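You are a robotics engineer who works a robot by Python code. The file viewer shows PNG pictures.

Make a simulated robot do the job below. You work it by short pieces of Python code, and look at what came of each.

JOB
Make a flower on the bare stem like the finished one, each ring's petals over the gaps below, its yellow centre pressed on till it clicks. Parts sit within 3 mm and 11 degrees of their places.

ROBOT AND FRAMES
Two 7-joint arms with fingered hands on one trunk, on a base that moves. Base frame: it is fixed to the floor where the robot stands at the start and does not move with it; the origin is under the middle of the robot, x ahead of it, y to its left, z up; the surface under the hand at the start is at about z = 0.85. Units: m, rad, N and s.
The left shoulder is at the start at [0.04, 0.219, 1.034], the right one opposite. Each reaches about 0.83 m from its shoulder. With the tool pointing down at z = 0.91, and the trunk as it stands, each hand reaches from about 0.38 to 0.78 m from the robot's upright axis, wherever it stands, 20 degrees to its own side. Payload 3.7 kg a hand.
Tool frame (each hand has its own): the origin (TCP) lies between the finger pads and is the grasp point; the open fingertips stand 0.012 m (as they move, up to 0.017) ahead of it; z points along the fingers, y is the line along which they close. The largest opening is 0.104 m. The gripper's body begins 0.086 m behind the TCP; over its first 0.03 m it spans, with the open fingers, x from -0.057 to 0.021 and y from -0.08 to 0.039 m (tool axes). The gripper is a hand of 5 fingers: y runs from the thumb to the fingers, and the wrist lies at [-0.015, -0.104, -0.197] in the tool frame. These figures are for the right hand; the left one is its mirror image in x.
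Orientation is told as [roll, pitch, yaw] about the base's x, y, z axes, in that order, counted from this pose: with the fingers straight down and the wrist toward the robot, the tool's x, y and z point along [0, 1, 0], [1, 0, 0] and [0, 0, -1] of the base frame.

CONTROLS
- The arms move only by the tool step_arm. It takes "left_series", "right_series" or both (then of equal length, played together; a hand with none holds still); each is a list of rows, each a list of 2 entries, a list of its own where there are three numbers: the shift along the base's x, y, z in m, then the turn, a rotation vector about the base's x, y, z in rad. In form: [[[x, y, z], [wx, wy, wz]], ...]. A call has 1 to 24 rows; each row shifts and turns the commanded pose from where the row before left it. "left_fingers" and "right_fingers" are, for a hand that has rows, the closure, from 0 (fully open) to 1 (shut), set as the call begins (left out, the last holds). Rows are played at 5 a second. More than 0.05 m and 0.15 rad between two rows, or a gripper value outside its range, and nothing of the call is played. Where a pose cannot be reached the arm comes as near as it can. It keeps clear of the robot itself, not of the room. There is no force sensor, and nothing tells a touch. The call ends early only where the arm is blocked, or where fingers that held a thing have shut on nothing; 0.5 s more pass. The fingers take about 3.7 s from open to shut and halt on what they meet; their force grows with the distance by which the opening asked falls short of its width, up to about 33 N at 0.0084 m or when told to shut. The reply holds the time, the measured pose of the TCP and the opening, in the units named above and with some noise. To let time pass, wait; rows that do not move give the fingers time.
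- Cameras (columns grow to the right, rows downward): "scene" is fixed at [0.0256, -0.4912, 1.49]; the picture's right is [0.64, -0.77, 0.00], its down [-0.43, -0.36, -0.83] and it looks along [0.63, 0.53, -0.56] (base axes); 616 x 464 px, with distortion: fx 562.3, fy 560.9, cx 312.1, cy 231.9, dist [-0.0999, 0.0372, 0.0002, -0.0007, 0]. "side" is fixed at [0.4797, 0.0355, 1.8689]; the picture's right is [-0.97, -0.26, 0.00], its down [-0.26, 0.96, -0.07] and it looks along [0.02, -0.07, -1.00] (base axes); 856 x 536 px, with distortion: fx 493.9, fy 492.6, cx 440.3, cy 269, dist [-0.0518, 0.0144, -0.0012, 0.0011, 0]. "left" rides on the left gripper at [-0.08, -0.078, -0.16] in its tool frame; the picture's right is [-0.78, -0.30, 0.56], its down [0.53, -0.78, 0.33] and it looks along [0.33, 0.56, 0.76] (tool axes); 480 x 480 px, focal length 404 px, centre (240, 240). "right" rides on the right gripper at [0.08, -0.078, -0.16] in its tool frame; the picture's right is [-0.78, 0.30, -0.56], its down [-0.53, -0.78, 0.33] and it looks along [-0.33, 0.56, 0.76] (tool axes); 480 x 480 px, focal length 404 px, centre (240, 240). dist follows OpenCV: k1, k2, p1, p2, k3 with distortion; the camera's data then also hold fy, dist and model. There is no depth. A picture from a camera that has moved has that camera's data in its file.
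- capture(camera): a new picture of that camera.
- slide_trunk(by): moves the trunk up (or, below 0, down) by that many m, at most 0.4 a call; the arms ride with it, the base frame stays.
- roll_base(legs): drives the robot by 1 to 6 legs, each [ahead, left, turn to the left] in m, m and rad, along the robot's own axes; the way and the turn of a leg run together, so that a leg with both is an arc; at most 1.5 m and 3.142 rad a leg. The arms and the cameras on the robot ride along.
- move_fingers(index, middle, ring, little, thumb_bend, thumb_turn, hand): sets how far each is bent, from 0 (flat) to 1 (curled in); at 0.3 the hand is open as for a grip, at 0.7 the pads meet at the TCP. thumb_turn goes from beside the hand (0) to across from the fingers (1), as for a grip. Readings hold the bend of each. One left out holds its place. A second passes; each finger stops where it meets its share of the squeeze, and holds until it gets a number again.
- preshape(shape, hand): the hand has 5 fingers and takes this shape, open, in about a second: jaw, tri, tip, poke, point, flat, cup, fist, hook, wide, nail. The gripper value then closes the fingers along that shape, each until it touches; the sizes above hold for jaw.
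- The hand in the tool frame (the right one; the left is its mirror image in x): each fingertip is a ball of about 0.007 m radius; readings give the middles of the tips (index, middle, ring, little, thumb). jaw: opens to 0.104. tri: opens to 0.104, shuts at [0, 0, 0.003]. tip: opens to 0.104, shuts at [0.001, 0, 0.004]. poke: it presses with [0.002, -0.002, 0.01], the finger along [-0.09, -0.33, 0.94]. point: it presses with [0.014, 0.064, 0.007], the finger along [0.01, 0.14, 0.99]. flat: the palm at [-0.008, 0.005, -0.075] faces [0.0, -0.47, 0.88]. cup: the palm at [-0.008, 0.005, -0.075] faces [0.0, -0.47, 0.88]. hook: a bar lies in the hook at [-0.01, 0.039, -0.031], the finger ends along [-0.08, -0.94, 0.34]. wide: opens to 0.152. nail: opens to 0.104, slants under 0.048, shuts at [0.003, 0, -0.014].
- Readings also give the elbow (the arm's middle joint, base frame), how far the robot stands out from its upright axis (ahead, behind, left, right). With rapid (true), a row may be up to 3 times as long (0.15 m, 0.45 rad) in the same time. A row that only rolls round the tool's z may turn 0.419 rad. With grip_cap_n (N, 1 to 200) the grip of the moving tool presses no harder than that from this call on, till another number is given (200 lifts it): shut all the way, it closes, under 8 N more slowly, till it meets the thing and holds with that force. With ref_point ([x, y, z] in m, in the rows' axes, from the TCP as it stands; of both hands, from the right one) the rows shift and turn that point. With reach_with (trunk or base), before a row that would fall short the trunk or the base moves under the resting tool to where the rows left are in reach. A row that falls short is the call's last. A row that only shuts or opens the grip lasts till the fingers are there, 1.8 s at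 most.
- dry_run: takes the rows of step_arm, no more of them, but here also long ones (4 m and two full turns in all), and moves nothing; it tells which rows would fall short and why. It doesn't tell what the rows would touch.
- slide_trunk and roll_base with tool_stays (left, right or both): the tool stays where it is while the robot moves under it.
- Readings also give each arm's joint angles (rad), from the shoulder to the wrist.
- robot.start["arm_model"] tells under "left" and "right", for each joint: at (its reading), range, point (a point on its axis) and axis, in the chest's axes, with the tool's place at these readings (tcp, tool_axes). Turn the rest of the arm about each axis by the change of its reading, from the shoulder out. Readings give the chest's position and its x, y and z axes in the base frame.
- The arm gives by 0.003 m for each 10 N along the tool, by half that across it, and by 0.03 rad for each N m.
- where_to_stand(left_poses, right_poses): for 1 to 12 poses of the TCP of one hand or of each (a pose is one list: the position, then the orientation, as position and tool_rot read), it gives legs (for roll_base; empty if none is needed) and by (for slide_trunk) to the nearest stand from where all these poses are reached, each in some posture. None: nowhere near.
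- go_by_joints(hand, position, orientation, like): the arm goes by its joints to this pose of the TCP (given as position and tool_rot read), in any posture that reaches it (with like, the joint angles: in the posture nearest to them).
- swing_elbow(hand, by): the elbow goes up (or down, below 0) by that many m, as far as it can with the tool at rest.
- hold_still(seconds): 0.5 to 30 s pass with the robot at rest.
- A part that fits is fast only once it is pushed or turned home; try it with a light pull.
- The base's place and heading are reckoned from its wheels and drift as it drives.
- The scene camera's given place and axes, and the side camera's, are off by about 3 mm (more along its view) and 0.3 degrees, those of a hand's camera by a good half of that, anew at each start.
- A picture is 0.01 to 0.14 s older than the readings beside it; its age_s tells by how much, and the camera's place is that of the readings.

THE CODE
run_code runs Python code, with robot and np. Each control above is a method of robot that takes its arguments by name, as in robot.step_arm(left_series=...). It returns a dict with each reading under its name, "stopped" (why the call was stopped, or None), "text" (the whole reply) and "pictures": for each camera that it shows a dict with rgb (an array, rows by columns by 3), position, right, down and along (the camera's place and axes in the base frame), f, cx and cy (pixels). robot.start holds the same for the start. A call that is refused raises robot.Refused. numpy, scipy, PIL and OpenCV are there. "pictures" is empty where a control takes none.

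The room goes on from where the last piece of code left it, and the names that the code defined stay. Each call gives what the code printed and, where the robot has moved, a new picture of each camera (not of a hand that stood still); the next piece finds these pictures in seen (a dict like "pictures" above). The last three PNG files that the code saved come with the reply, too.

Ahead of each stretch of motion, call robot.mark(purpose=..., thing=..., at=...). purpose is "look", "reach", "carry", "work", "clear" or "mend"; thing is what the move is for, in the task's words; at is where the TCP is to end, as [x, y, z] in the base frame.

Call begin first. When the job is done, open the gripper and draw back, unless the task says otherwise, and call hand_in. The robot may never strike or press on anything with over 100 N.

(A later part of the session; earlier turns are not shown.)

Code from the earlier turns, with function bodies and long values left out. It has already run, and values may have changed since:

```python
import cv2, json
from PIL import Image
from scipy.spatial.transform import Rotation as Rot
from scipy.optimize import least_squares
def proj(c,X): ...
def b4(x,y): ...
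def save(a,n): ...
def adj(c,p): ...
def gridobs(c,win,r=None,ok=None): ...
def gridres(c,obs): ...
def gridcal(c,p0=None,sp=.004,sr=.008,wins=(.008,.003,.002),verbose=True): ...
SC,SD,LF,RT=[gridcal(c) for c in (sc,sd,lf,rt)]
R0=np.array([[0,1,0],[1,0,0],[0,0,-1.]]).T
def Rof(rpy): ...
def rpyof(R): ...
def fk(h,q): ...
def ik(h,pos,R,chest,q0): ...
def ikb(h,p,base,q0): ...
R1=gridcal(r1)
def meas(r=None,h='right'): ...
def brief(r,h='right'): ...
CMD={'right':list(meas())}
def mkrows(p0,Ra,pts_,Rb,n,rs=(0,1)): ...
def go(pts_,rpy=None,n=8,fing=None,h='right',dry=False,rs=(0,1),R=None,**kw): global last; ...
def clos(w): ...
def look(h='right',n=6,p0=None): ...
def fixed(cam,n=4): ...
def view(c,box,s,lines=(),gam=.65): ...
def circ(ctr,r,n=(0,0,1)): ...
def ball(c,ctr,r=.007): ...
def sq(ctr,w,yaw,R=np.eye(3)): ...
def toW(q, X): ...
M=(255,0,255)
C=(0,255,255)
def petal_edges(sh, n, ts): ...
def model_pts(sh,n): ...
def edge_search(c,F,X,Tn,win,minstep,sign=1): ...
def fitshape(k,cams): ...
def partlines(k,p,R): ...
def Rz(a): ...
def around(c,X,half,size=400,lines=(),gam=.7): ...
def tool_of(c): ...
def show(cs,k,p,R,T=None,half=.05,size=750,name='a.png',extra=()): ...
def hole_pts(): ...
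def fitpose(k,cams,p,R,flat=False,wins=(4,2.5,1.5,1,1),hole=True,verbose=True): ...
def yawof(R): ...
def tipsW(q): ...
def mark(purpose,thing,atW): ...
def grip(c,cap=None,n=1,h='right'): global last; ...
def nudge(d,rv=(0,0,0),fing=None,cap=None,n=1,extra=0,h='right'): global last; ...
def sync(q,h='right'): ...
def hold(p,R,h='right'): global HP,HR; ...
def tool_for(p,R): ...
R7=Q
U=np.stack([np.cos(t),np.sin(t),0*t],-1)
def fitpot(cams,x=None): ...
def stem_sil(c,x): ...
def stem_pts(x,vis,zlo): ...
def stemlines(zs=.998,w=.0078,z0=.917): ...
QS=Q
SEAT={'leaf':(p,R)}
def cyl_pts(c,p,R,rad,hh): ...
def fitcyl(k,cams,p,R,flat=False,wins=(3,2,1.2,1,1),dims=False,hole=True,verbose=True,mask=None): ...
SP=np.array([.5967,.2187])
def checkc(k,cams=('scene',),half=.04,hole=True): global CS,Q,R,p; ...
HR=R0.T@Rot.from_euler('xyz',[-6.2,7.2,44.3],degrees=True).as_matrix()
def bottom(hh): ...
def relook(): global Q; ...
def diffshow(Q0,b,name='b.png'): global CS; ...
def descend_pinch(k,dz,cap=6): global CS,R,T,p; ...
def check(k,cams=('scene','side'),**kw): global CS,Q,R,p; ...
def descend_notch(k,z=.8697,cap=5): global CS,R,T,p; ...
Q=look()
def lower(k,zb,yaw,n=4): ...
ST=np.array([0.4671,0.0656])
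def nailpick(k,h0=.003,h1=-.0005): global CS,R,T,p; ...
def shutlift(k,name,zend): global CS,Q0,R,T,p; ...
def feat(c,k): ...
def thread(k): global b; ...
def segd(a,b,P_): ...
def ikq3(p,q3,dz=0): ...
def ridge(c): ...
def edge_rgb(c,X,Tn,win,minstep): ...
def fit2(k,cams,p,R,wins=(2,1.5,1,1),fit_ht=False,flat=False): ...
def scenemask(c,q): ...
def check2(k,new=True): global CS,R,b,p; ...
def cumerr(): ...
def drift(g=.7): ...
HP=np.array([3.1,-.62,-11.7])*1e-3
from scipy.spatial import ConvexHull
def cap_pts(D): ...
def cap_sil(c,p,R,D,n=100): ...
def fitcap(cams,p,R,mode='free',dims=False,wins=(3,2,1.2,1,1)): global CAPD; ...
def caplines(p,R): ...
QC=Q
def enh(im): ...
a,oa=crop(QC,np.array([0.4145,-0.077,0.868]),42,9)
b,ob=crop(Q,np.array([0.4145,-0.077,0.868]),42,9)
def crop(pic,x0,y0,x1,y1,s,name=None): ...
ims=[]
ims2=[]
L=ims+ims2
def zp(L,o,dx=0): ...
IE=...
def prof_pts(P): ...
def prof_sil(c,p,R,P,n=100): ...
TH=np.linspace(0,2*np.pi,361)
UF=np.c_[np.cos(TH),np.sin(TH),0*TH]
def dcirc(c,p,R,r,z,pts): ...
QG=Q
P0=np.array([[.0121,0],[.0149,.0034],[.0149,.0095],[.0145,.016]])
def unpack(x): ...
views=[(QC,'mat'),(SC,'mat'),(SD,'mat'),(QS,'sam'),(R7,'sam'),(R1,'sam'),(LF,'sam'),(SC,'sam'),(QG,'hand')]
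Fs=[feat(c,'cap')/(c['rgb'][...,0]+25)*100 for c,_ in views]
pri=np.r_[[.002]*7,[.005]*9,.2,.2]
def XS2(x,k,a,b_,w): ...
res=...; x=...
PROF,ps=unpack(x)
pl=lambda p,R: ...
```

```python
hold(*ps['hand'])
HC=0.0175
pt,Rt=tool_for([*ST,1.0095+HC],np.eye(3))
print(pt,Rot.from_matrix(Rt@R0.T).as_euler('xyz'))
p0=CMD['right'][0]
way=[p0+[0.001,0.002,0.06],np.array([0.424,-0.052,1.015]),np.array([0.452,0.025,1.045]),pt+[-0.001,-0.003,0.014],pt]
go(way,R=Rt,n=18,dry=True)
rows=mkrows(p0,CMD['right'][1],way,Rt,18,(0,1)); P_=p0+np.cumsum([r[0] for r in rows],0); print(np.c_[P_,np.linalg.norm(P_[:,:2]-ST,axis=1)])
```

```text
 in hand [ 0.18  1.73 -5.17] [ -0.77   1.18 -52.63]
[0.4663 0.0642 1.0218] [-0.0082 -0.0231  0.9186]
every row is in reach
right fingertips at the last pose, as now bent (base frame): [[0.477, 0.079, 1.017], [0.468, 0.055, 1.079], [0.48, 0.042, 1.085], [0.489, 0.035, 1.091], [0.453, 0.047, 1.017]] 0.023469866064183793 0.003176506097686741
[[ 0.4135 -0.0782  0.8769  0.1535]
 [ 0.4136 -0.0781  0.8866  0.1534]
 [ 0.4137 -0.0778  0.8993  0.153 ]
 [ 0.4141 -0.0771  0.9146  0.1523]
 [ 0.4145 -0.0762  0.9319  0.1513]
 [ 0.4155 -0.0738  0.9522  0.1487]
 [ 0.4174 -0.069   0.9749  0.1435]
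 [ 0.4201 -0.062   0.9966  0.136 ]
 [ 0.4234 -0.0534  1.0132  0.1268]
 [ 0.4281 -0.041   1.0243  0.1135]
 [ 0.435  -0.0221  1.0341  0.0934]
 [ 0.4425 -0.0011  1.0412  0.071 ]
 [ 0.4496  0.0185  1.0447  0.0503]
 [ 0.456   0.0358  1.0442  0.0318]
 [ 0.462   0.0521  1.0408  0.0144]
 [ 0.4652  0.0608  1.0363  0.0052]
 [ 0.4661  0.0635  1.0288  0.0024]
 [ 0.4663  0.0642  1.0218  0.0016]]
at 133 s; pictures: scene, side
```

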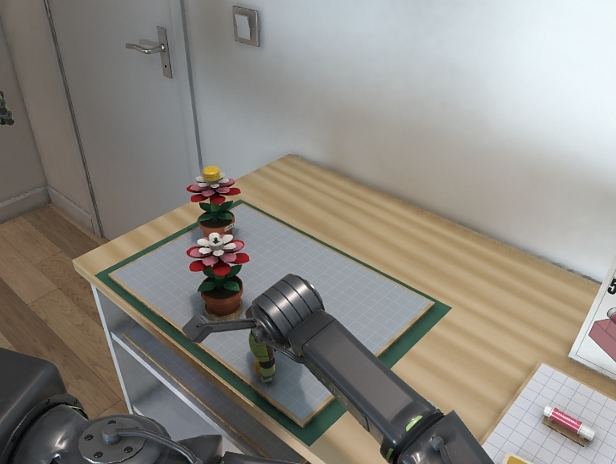

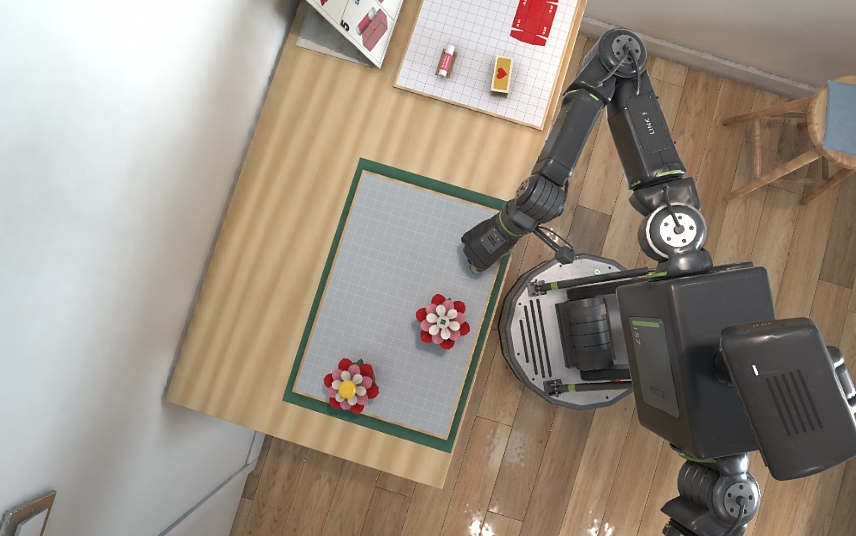

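```python
mark('carry','yellow centre',tool_for([*ST,1.0205],np.eye(3))[0])
ph,Rt=tool_for([*ST,1.031+HC],np.eye(3))
way=[p0+[0.001,0.002,0.06],np.array([0.424,-0.052,1.015]),np.array([0.448,0.015,1.048]),ph]
go(way,R=Rt,n=15)
relook()
pc=CMD['right'][0]+CMD['right'][1]@HP; Rc=CMD['right'][1]@HR
print(pc,bottom(HC),Rc[:,2])
sc=fixed('scene')
PT=np.array([*ST,1.004])
ln=pl(pc,Rc)+[(circ(PT,.0025,np.array([0,0,1.])),M),(circ(PT-[0,0,.006],.0025,np.array([0,0,1.])),M)]
save(np.vstack([np.hstack([around(c,PT+[0,0,.015],0.04,600,l) for c in (Q,sc)]) for l in (ln,[])]),'a.png')
diffshow(QG,pc)
```

```text
t 135.9 stop None pos [0.4656, 0.0624, 1.0394] rot [-0.012, -0.019, 0.919] open 0.0265 
 tips [[-0.0007, 0.0204, 0.0046], [-0.008, -0.0019, -0.0585], [-0.0001, -0.0185, 0.0024]] bend [0.59, 1.0, 1.0, 1.0, 0.6, 1.0] 
 q [1.761, 0.782, -1.091, 1.929, -1.644, 1.576, -2.491] el [0.4182, -0.287, 1.0853] chest [0.0004, 0.0016, 1.0328]
 err mm [-0.7 -1.8 -3.9] deg [-0.32 -0.03  0.02]
n 176 med 0.042 dp mm [0.96 1.91 1.77] dr deg [0.042 0.003 0.095] sd [0.17 0.17 0.13]
 true err mm [ 1.44  0.41 -2.07] deg [-0.22 -0.    0.02]
[0.4685 0.066  1.0464] [0.4685 0.066  1.0289] [-0.0001  0.0039  1.    ]
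at 136 s; pictures: scene, right, side, a.png, b.png
```

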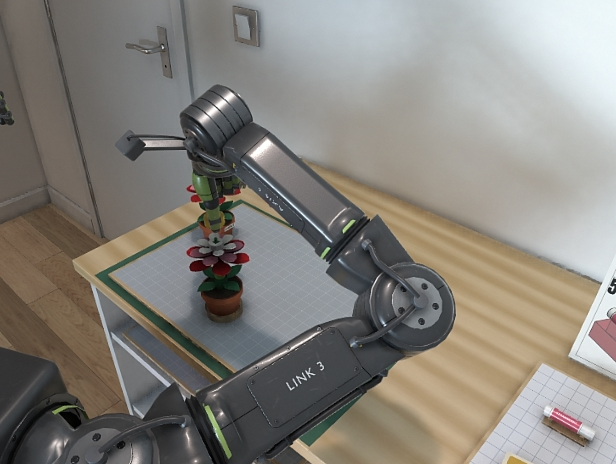

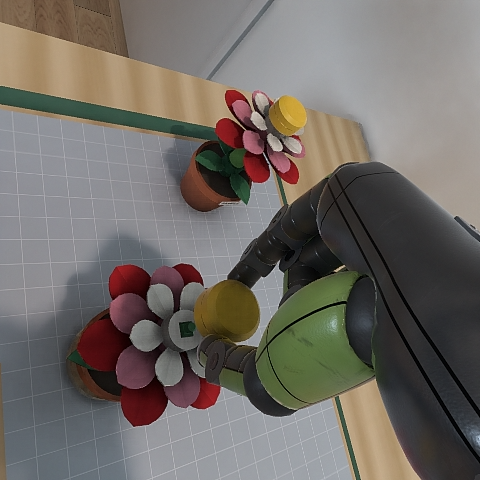

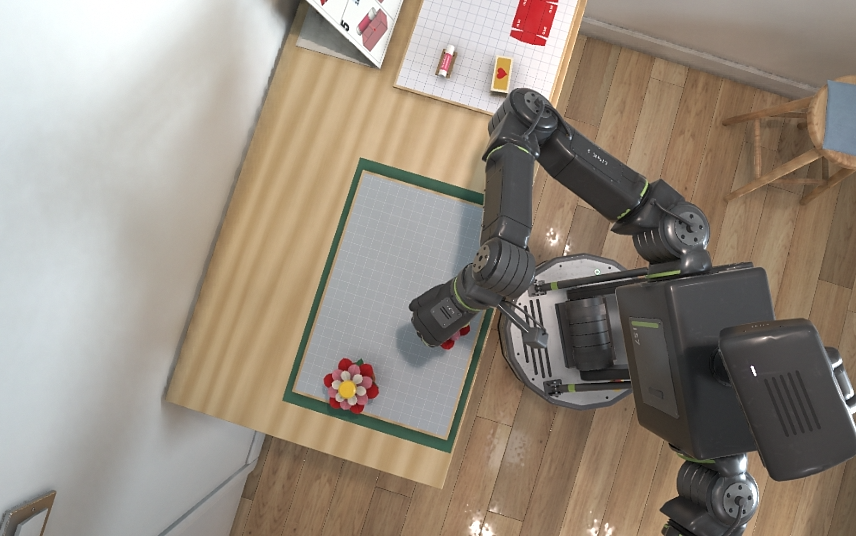

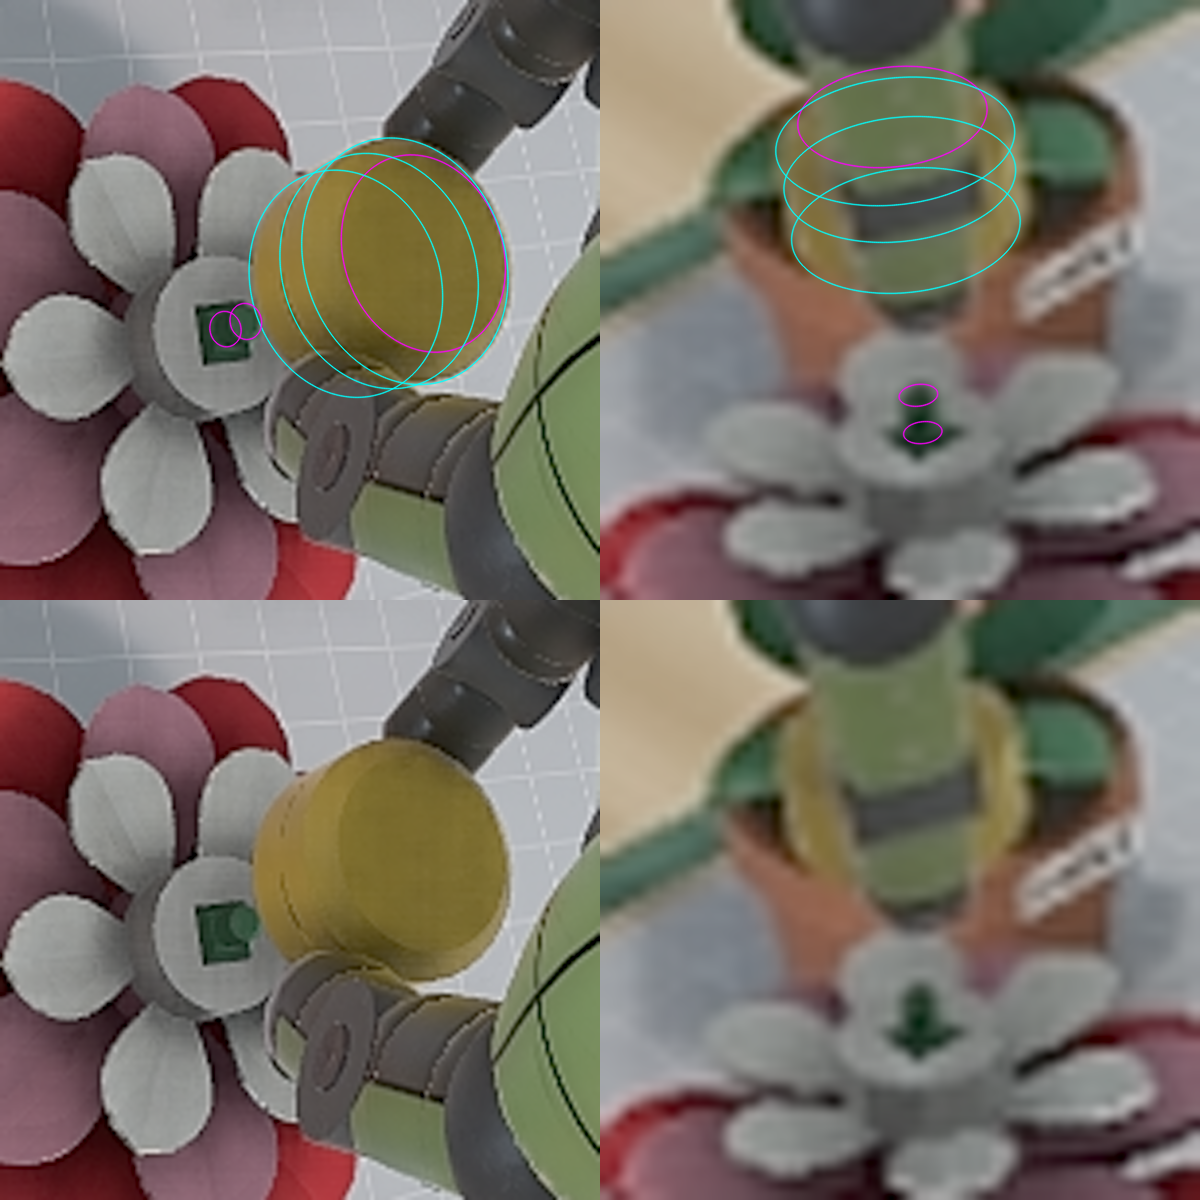

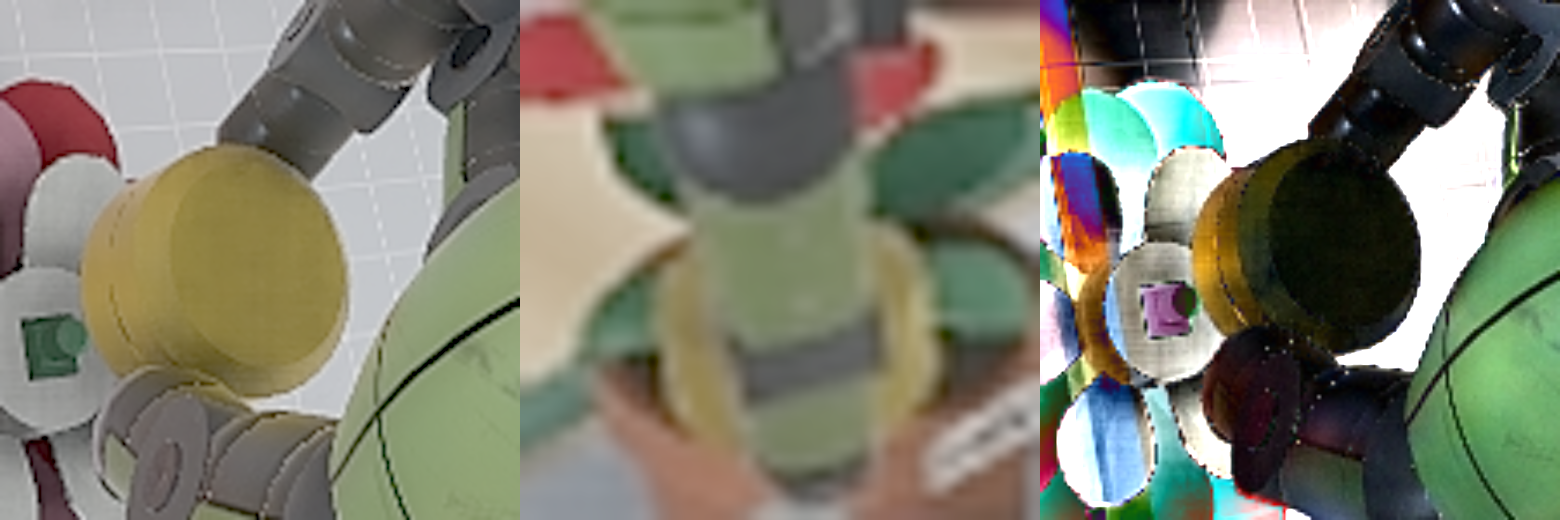

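```python
QH=Q; SH=sc
def zoomv(c,X,h,z,lines=(),hp=False,gain=8):
    uv=proj(c,X); u,v=uv.astype(int); im=c['rgb'][v-h:v+h,u-h:u+h].astype(np.float32)
    im=cv2.resize(im,None,fx=z,fy=z,interpolation=cv2.INTER_CUBIC)
    if hp:
        g=im@np.array([.3,.59,.11],np.float32); g=128+(g-cv2.GaussianBlur(g,(0,0),z*4))*gain; im=np.dstack([g]*3)
    else:
        lo,hi=np.percentile(im,[1,99.5]); im=(im-lo)/(hi-lo)*255
    im=np.ascontiguousarray(np.clip(im,0,255).astype(np.uint8))
    for L,col in lines:
        w=(proj(c,L)-[u-h,v-h])*z-.5; cv2.polylines(im,[(w*16).round().astype(np.int32)],False,col,1,cv2.LINE_AA,4)
    return im
X=pc-[0,0,.009]
print(proj(Q,X).astype(int)-42)
save(np.hstack([zoomv(Q,X,42,9,ln),zoomv(Q,X,42,9,hp=True)]),'a.png')
save(np.hstack([zoomv(sc,X-[0,0,.015],27,14,ln),zoomv(sc,X-[0,0,.015],27,14,hp=True,gain=3)]),'b.png')
```

```text
[185 270]
at 136 s; pictures: a.png, b.png
```

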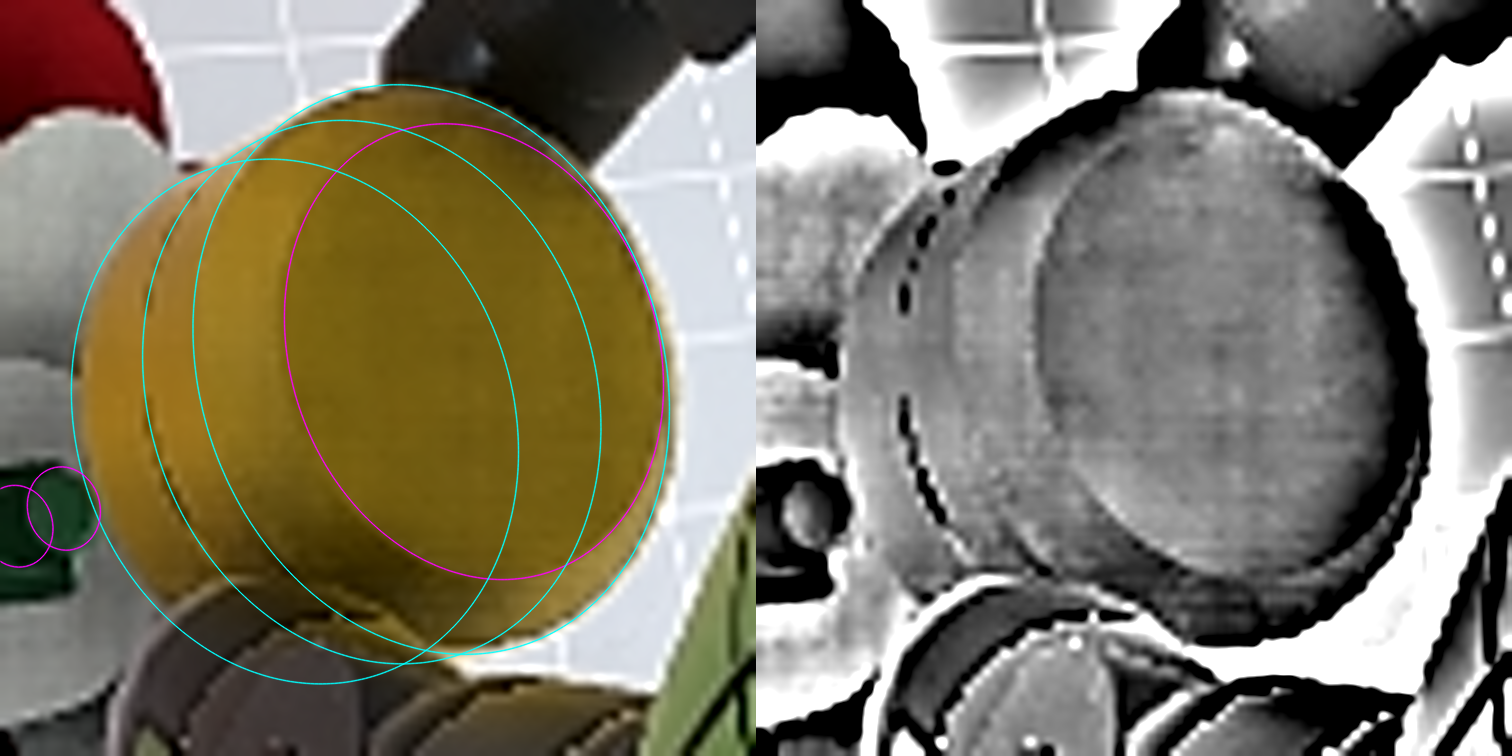

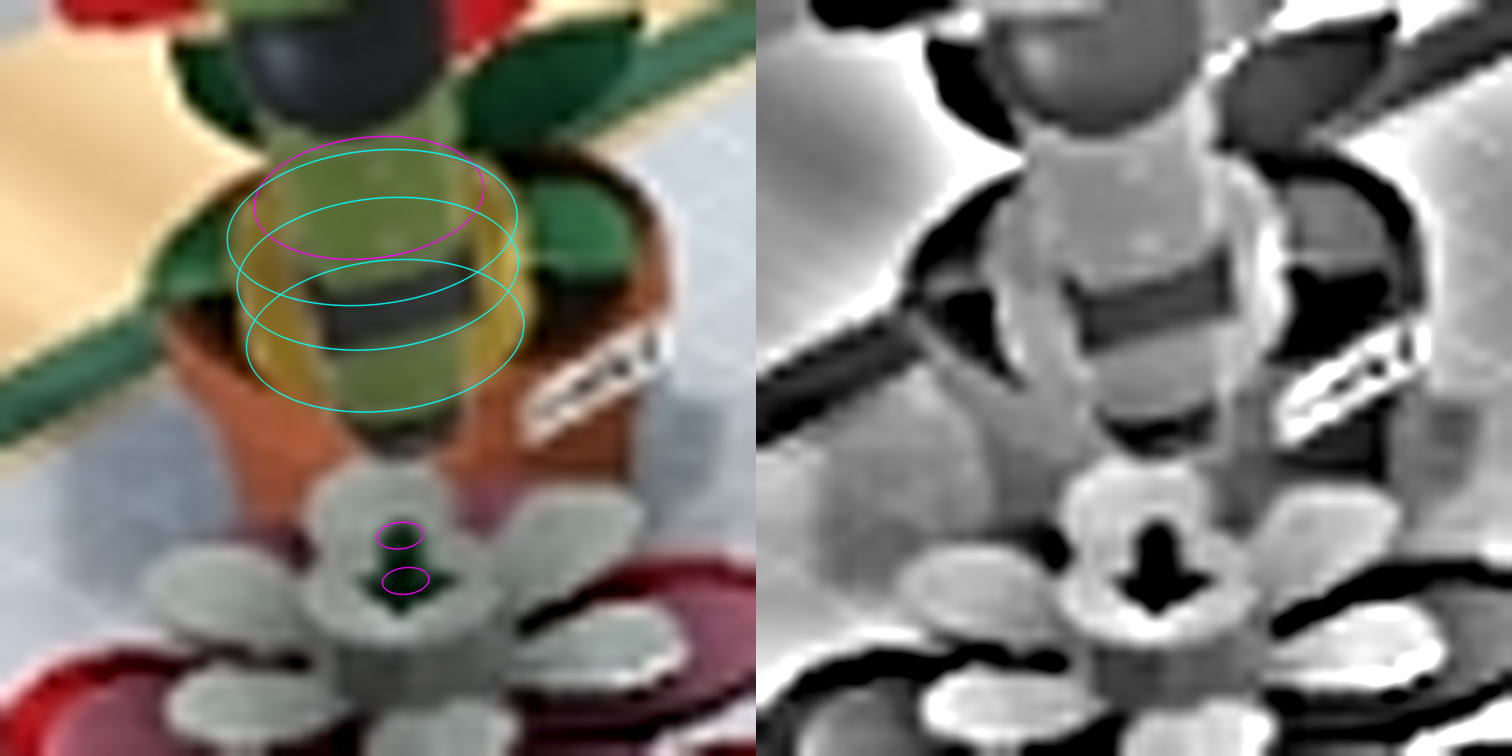

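```python
oh=(185,270)
IE['QH']={0:zp([(1040,250),(1035,300),(1036,350),(1045,400),(1072,465),(1115,522),(1165,560),(1215,576),(1260,577),(1310,562),(1355,530),(1055,200),(1090,155)],oh,756),
 1:zp([(952,280),(952,330),(1060,112),(1110,92),(1170,87),(1220,96),(1270,117),(1320,152),(1360,195),(1395,255),(1418,320),(1430,390),(1428,460),(1410,525),(1375,582),(1325,622),(1270,642),(1220,646)],oh,756),
 2:zp([(948,196),(930,221),(922,237),(913,264),(904,297),(904,410),(912,450),(922,480),(933,505),(942,520)],oh,756),
 3:zp([(840,350),(843,420),(852,480),(875,545),(900,590),(850,280),(872,228),(910,185)],oh,756)}
def lin(c): return (np.clip(c['rgb'],0,255)/255.)**2.2
def featl(c):
    L=lin(c); F=np.minimum(L[...,0],1.5*L[...,1])-L[...,2]; return np.clip(F,-.05,None)*600
def unpack(x):
    P=P0+np.array([[x[0],0],[x[1],x[2]],[x[3],x[4]],[x[5],x[6]]])
    return P,{'mat':(np.array([0.414,-0.0772,0.8757])+x[7:10],np.eye(3)),'sam':(np.array([0.5964,0.2193,1.0159])+x[10:13],np.eye(3)),'hand':(pc+x[13:16],Rot.from_rotvec([x[16],x[17],0]).as_matrix())}
for fe in (lambda c:feat(c,'cap')/(c['rgb'][...,0]+25)*100, featl):
  views=[(QC,'mat'),(SC,'mat'),(SD,'mat'),(QS,'sam'),(R7,'sam'),(R1,'sam'),(LF,'sam'),(SC,'sam'),(QH,'sam'),(QH,'hand'),(SH,'hand')]
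  Fs=[fe(c) for c,_ in views]
  x=np.zeros(18); pri=np.r_[[.002]*7,[.005]*6,.001,.001,.001,.2,.2]
  for win in (3,2,1.2,1,1):
    obs=[]
    for (c,k),F in zip(views,Fs):
        P,ps=unpack(x); sl=prof_sil(c,*ps[k],P); s_=c['f']/np.linalg.norm(ps[k][0]-c['position'])*1e-3
        e,nr,ok=edge_search(c,F,*XS2(x,k,*sl),max(1,win*min(s_,1.5)),8); obs.append((c,k,sl,e,nr,ok))
    def res(x):
        P,ps=unpack(x)
        r=[((proj(c,XS2(x,k,*sl)[0])-e)*nr).sum(1)[ok] for c,k,sl,e,nr,ok in obs]
        for nm,c,k in(('QC',QC,'mat'),('QH',QH,'hand')):
            for i,pts in IE[nm].items(): r.append(dcirc(c,*ps[k],*P[i],pts))
        return r
    s=least_squares(lambda x:np.r_[np.concatenate(res(x))/(.25*win),x/pri],x,loss='soft_l1',x_scale=np.minimum(pri,.05)); x=s.x
  PROF,ps=unpack(x); print((PROF*1e3).round(2).tolist()); 
  for k in ps: print(k,ps[k][0],ps[k][1][:,2],'bottom',ps[k][0]-ps[k][1][:,2]*HC)
  print([float(np.median(abs(r)).round(2)) for r in res(x)])
ln=pl(*ps['hand'])+[(circ(PT,.002,np.array([0,0,1.])),M),(circ(PT-[0,0,.0055],.0115,np.array([0,0,1.])),M)]
save(np.hstack([zoomv(Q,X,42,9,ln),zoomv(Q,PT,27,14,ln)]),'a.png'); print(proj(Q,PT).astype(int)-27, SEAT['white'])
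```

```text
[[12.0, 0.0], [15.05, 3.57], [14.91, 9.1], [14.66, 17.28]]
mat [ 0.4134 -0.0777  0.8758] [0. 0. 1.] bottom [ 0.4134 -0.0777  0.8583]
sam [0.5961 0.2191 1.0161] [0. 0. 1.] bottom [0.5961 0.2191 0.9986]
hand [0.4695 0.0662 1.0449] [-0.0347  0.0018  0.9994] bottom [0.4701 0.0662 1.0274]
[0.3, 0.26, 0.26, 0.12, 0.22, 0.2, 0.24, 0.09, 0.16, 0.21, 0.44, 0.24, 0.18, 0.08, 0.37, 0.26, 0.05, 0.69]
[[11.93, 0.0], [15.07, 2.97], [15.23, 8.22], [14.96, 16.33]]
mat [ 0.4141 -0.0775  0.8742] [0. 0. 1.] bottom [ 0.4141 -0.0775  0.8567]
sam [0.5963 0.2191 1.0161] [0. 0. 1.] bottom [0.5963 0.2191 0.9986]
hand [0.4685 0.066  1.0461] [-0.0397  0.0112  0.9992] bottom [0.4692 0.0658 1.0286]
[0.11, 0.29, 0.14, 0.16, 0.12, 0.11, 0.36, 0.14, 0.11, 0.25, 0.18, 0.2, 0.41, 0.2, 0.31, 0.43, 0.06, 0.59]
[165 299] (array([0.4668, 0.0652, 0.9987]), array([[ 0.9976,  0.069 , -0.0075],
       [-0.0691,  0.9976, -0.0052],
       [ 0.0072,  0.0057,  1.    ]]))
at 136 s; pictures: a.png
```

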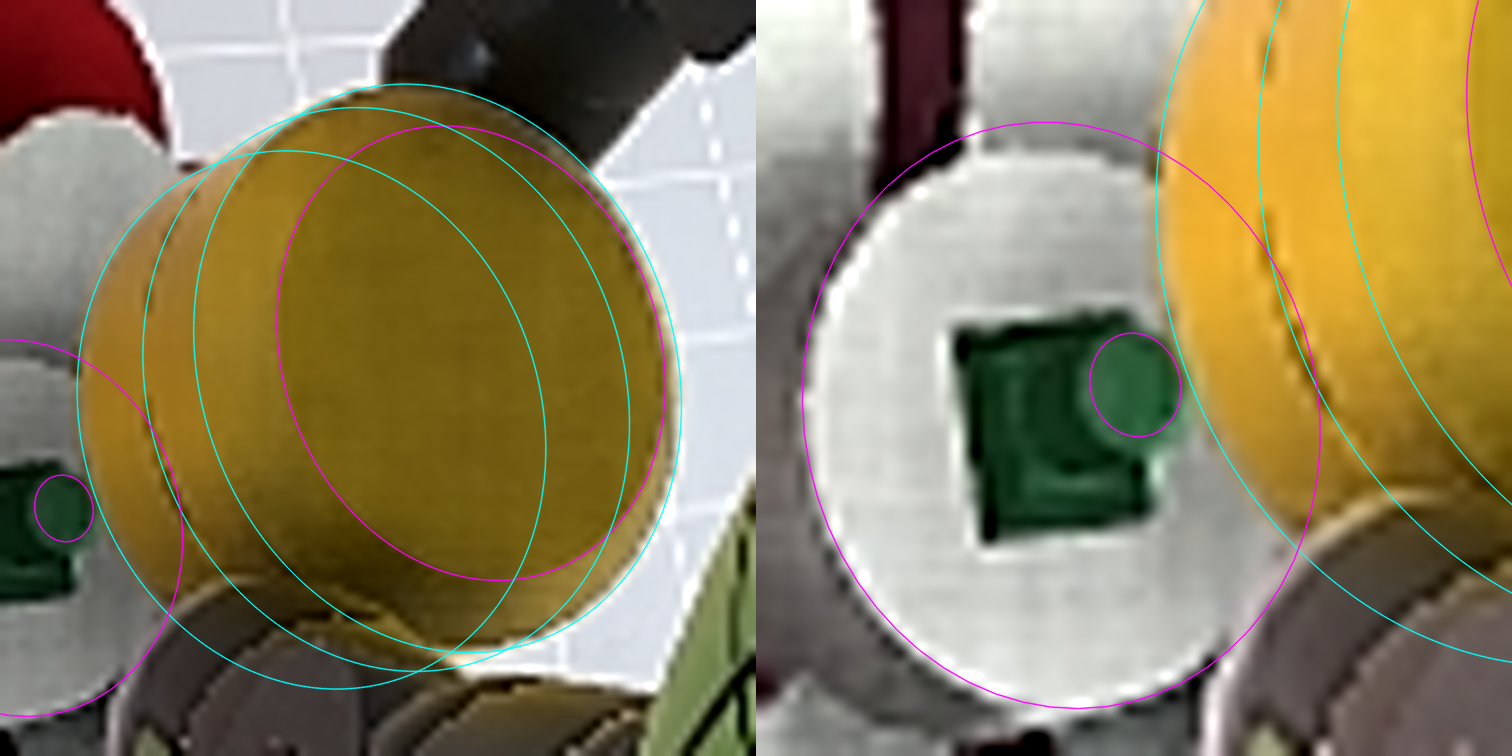

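```python
PROF=np.array([[.012,0],[.0149,.0035],[.0149,.009],[.0147,.0173]])
Rc=Rot.from_rotvec([-0.005,-0.025,0]).as_matrix(); bc=np.array([0.4692,0.0660,1.0284]); print(Rc[:,2])
hold(bc+Rc[:,2]*HC,Rc)
PN=np.array([0.4670,0.0653])
pt,Rt=tool_for([*PN,1.0065+HC],np.eye(3))
print(drift())
go(pt,R=Rt,n=4)
def capstate():
    global pc,Rc,sc
    relook(); pc=CMD['right'][0]+CMD['right'][1]@HP; Rc=CMD['right'][1]@HR
    print('top',pc,'bottom',bottom(HC),'off mm',((bottom(HC)[:2]-PN)*1e3).round(2),'axis',Rc[:,2])
    sc=fixed('scene'); ln=pl(pc,Rc); X=pc-[0,0,.012]
    save(np.vstack([np.hstack([zoomv(Q,X,60,5,l),zoomv(sc,X,25,12,l)]) for l in (ln,[])]),'a.png')
capstate()
```

```text
[-0.025   0.005   0.9997]
 in hand [ 0.04  1.89 -4.64] [ -0.84  -0.25 -52.64]
[-0.0009  0.0011  0.0009]
t 137.1 stop None pos [0.4641, 0.0623, 1.0201] rot [0.005, -0.016, 0.919] open 0.0264 
 tips [[-0.0007, 0.0204, 0.0046], [-0.008, -0.0019, -0.0585], [0.0003, -0.0205, 0.0027]] bend [0.59, 1.0, 1.0, 1.0, 0.6, 1.0] 
 q [1.716, 0.805, -1.098, 1.97, -1.662, 1.543, -2.471] el [0.4229, -0.2924, 1.076] chest [0.0003, 0.0015, 1.0328]
 err mm [-1.8 -1.5  0.8] deg [ 0.07 -0.58  0.01]
n 166 med 0.039 dp mm [1.23 2.14 0.92] dr deg [ 0.04  -0.005  0.152] sd [0.16 0.15 0.13]
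 true err mm [-0.45  0.61  1.34] deg [ 0.04 -0.53  0.01]
top [0.4665 0.0659 1.0254] bottom [0.4667 0.0659 1.0079] off mm [-0.33  0.62] axis [-0.0092 -0.0007  1.    ]
at 137 s; pictures: scene, right, side, a.png
```

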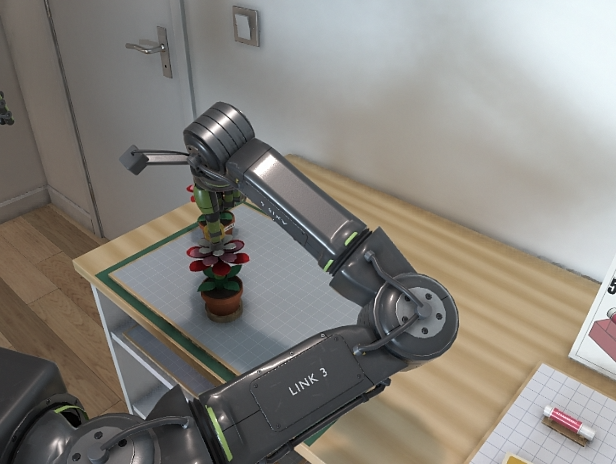

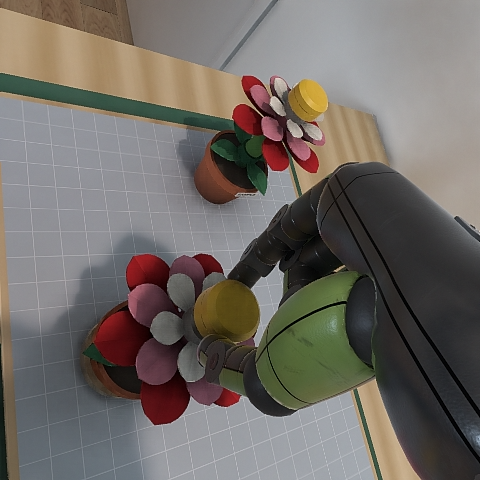

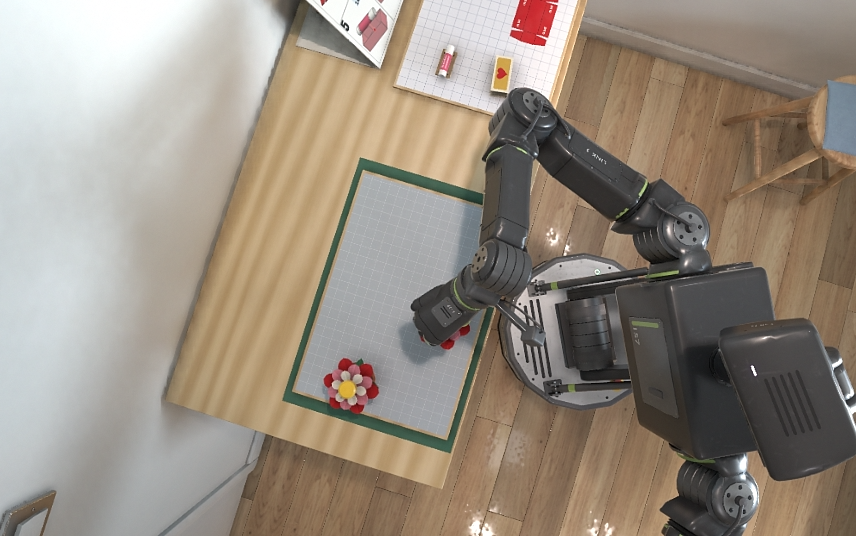

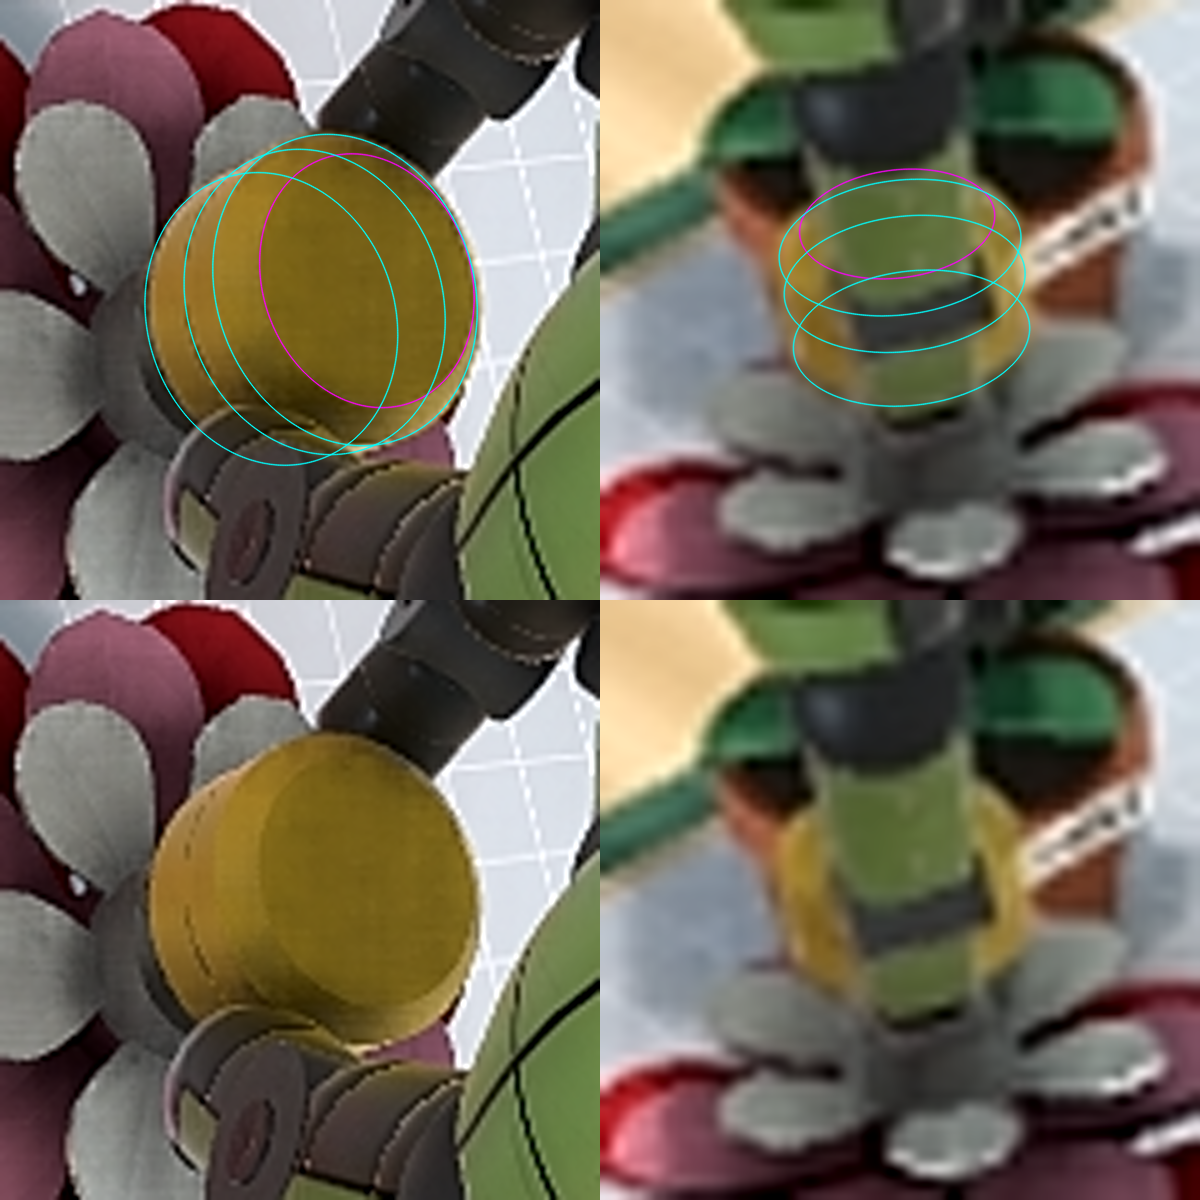

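```python
QH2=Q
b=bottom(HC); d=np.r_[PN-b[:2],1.002-b[2]]
rows=[[[d[0],d[1],-0.002],[0,0,0]],[[0,0,(d[2]+0.002)/2],[0,0,0]],[[0,0,(d[2]+0.002)/2],[0,0,0]]]
last=robot.step_arm(right_series=rows); brief(last,'right'); CMD['right'][0]=CMD['right'][0]+d
capstate(); diffshow(QH2,pc)
```

```text
t 138.2 stop None pos [0.4642, 0.06, 1.0137] rot [0.005, -0.016, 0.919] open 0.0259 
 tips [[-0.0007, 0.0204, 0.0046], [-0.008, -0.0019, -0.0585], [0.0003, -0.0205, 0.0027]] bend [0.59, 1.0, 1.0, 1.0, 0.6, 1.0] 
 q [1.702, 0.817, -1.101, 1.986, -1.67, 1.531, -2.47] el [0.4203, -0.2934, 1.0721] chest [0.0003, 0.0016, 1.0328]
n 167 med 0.032 dp mm [0.74 2.96 1.1 ] dr deg [ 0.064 -0.036 -0.008] sd [0.14 0.14 0.13]
 true err mm [-0.4  -0.89 -0.86] deg [-0.01 -0.01 -0.01]
top [0.4664 0.0644 1.0186] bottom [0.4666 0.0644 1.0011] off mm [-0.4  -0.89] axis [-0.0093 -0.0006  1.    ]
at 138 s; pictures: scene, right, side, a.png, b.png
```

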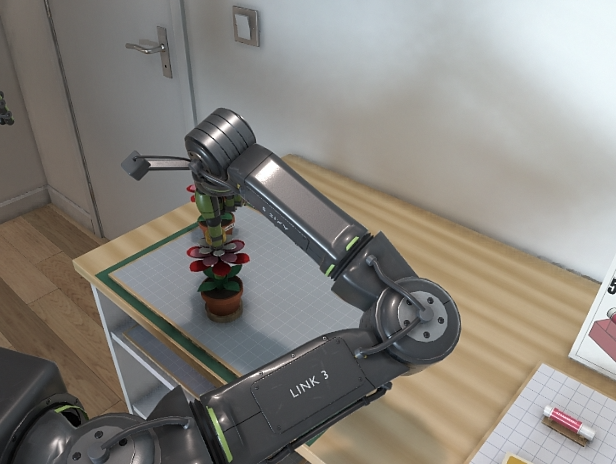

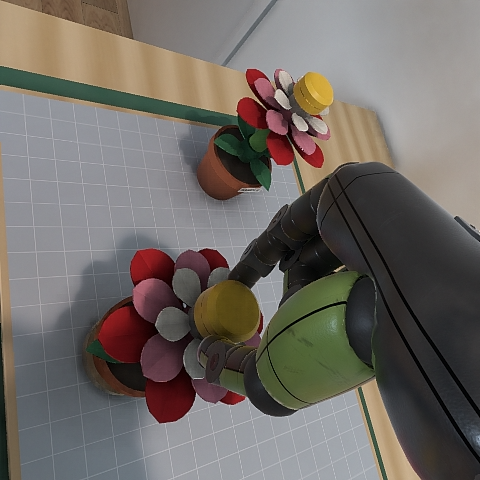

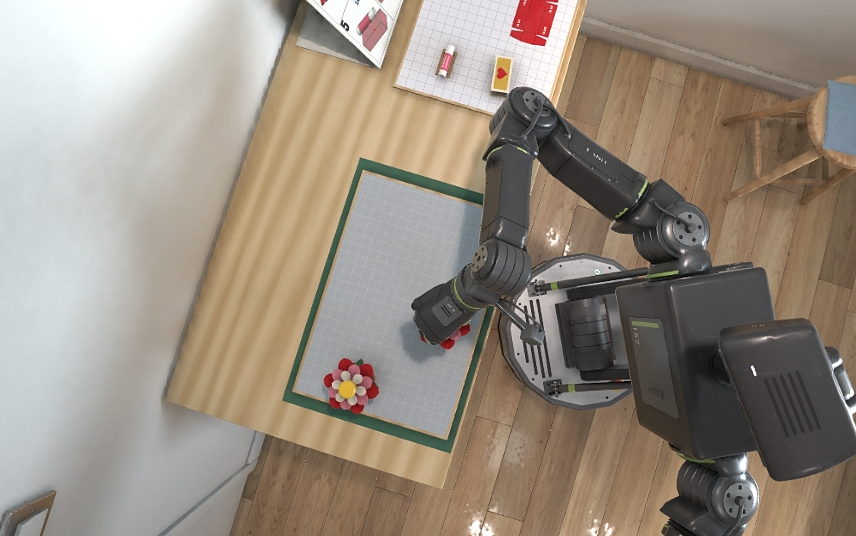

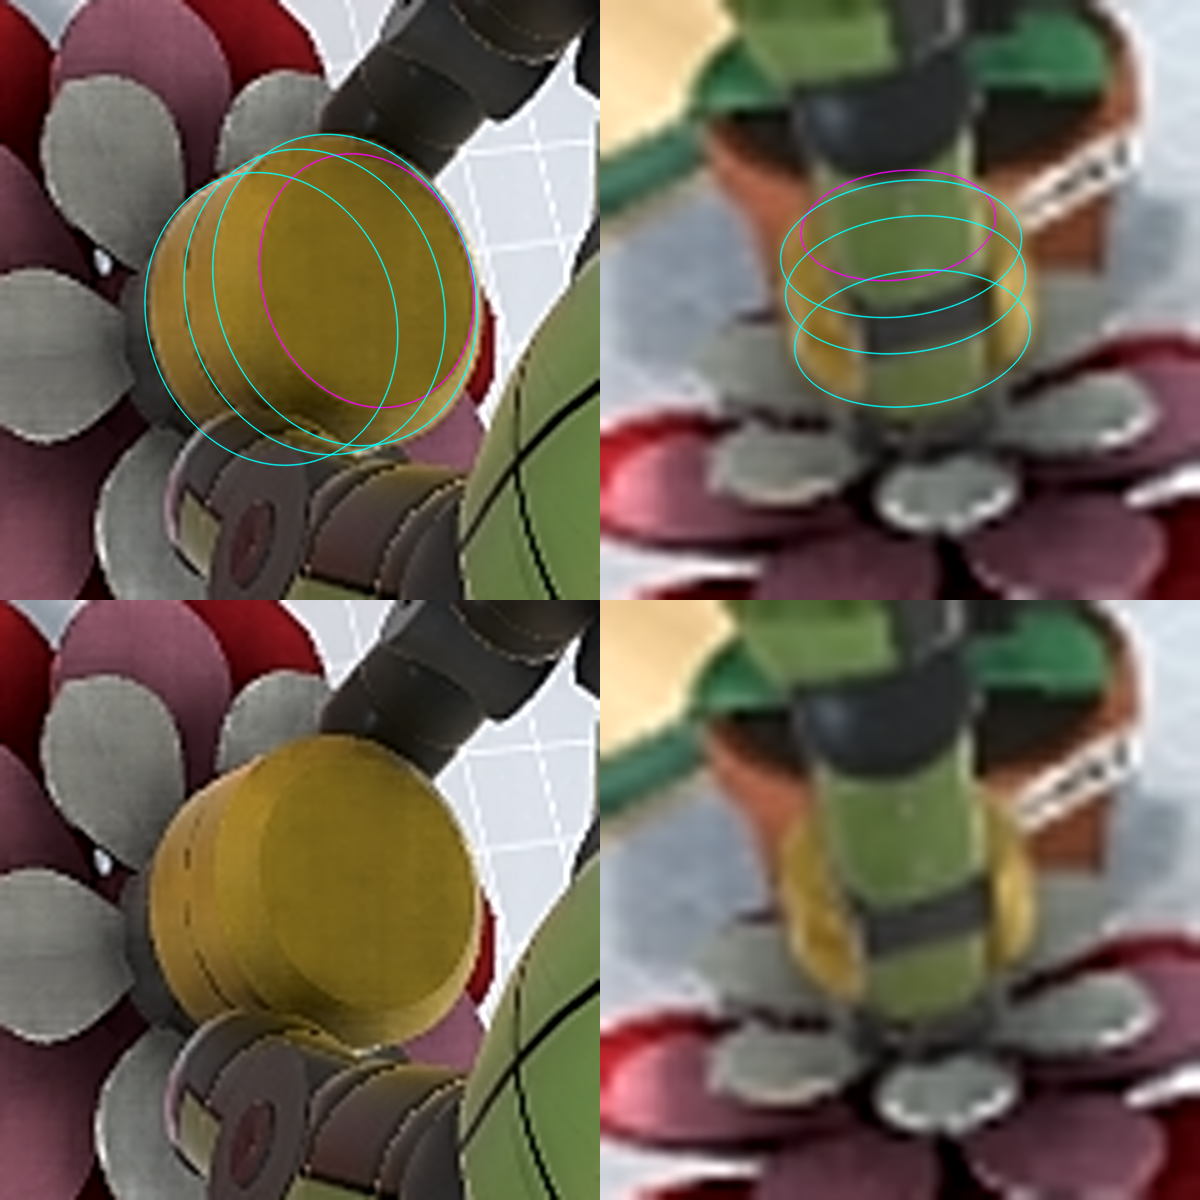

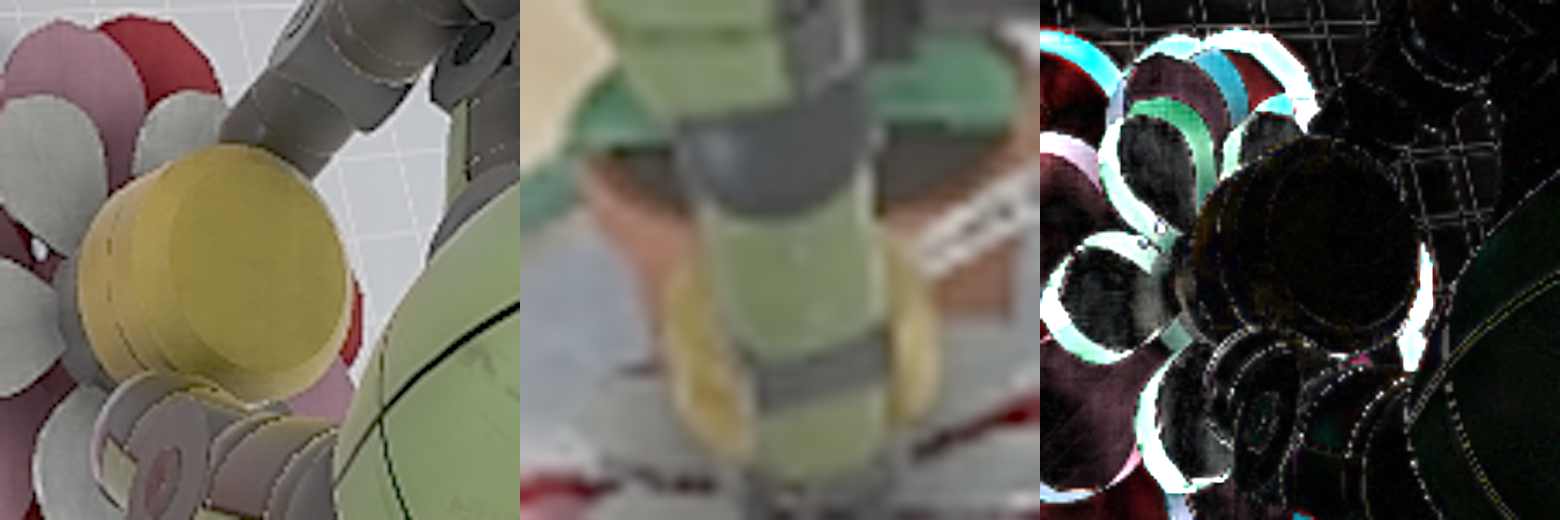

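```python
QH3=Q; z3=CMD['right'][0][2]
mark('work','yellow centre',CMD['right'][0]+[0.0003,0.0006,-0.003])
d=np.array([0.0003,0.0006,-0.0065])
rows=[[[d[0],d[1],-0.0005],[0,0,0]]]+[[[0,0,-0.0012],[0,0,0]]]*5
last=robot.step_arm(right_series=rows,right_fingers=1.0,grip_cap_n=18); brief(last,'right'); CMD['right'][0]=CMD['right'][0]+d
print(last['text'])
capstate(); diffshow(QH3,pc)
```

```text
t 139.7 stop None pos [0.4629, 0.0608, 1.01] rot [0.005, -0.018, 0.919] open 0.023 
 tips [[-0.0007, 0.0204, 0.0046], [-0.0077, -0.0021, -0.0581], [-0.0001, -0.0181, 0.0027]] bend [0.6, 1.0, 1.0, 1.0, 0.61, 1.0] 
 q [1.693, 0.817, -1.105, 1.991, -1.681, 1.524, -2.468] el [0.4209, -0.2961, 1.068] chest [0.0002, -0.0008, 1.0323]
time_s: 139.7
left_position: [0.3184, 0.4587, 1.1182]
left_tool_rot: [-0.001, 0.003, 0.414]
left_opening: 0.1036
left_shape: jaw
left_bend: [0.3, 0.3, 0.3, 0.3, 0.3, 0.97]
left_fingertips: [[-0.0065, 0.0581, 0.0033], [0.012, 0.0582, 0.0044], [0.0282, 0.0597, 0.0003], [0.0433, 0.0567, -0.0193], [0.0008, -0.0586, 0.0022]]
left_joint angles: [1.721, 0.834, -0.752, 1.653, 1.251, -2.011, 0.611]
left_elbow: [0.0583, 0.5127, 1.0816]
right_position: [0.4629, 0.0608, 1.01]
right_tool_rot: [0.005, -0.018, 0.919]
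right_opening: 0.023
right_shape: tip
right_bend: [0.6, 1.0, 1.0, 1.0, 0.61, 1.0]
right_fingertips: [[-0.0007, 0.0204, 0.0046], [-0.0077, -0.0021, -0.0581], [-0.0251, -0.005, -0.0648], [-0.0364, -0.0048, -0.0705], [-0.0001, -0.0181, 0.0027]]
right_joint angles: [1.693, 0.817, -1.105, 1.991, -1.681, 1.524, -2.468]
right_elbow: [0.4209, -0.2961, 1.068]
right joints allow a turn about the tool's z of: [5.934, -0.349]
trunk travel left (down, up): [-0.271, 0.2]
robot x, y, heading: [-0.0013, -0.0018, 0.415]
stands out: [0.552, 0.411, 0.524, 0.511]
chest position: [0.0002, -0.0008, 1.0323]
chest axes: [[0.916, 0.4012, -0.001], [-0.4012, 0.916, -0.0004], [0.0008, 0.0008, 1.0]]
n 163 med 0.037 dp mm [1.4  3.29 0.81] dr deg [ 0.084 -0.001  0.057] sd [0.14 0.14 0.12]
 true err mm [-0.15  0.41  3.09] deg [ 0.06 -0.03  0.01]
top [0.4666 0.0654 1.0152] bottom [0.4668 0.0654 0.9977] off mm [-0.24  0.13] axis [-0.0099 -0.0016  0.9999]
at 140 s; pictures: scene, right, side, a.png, b.png
```

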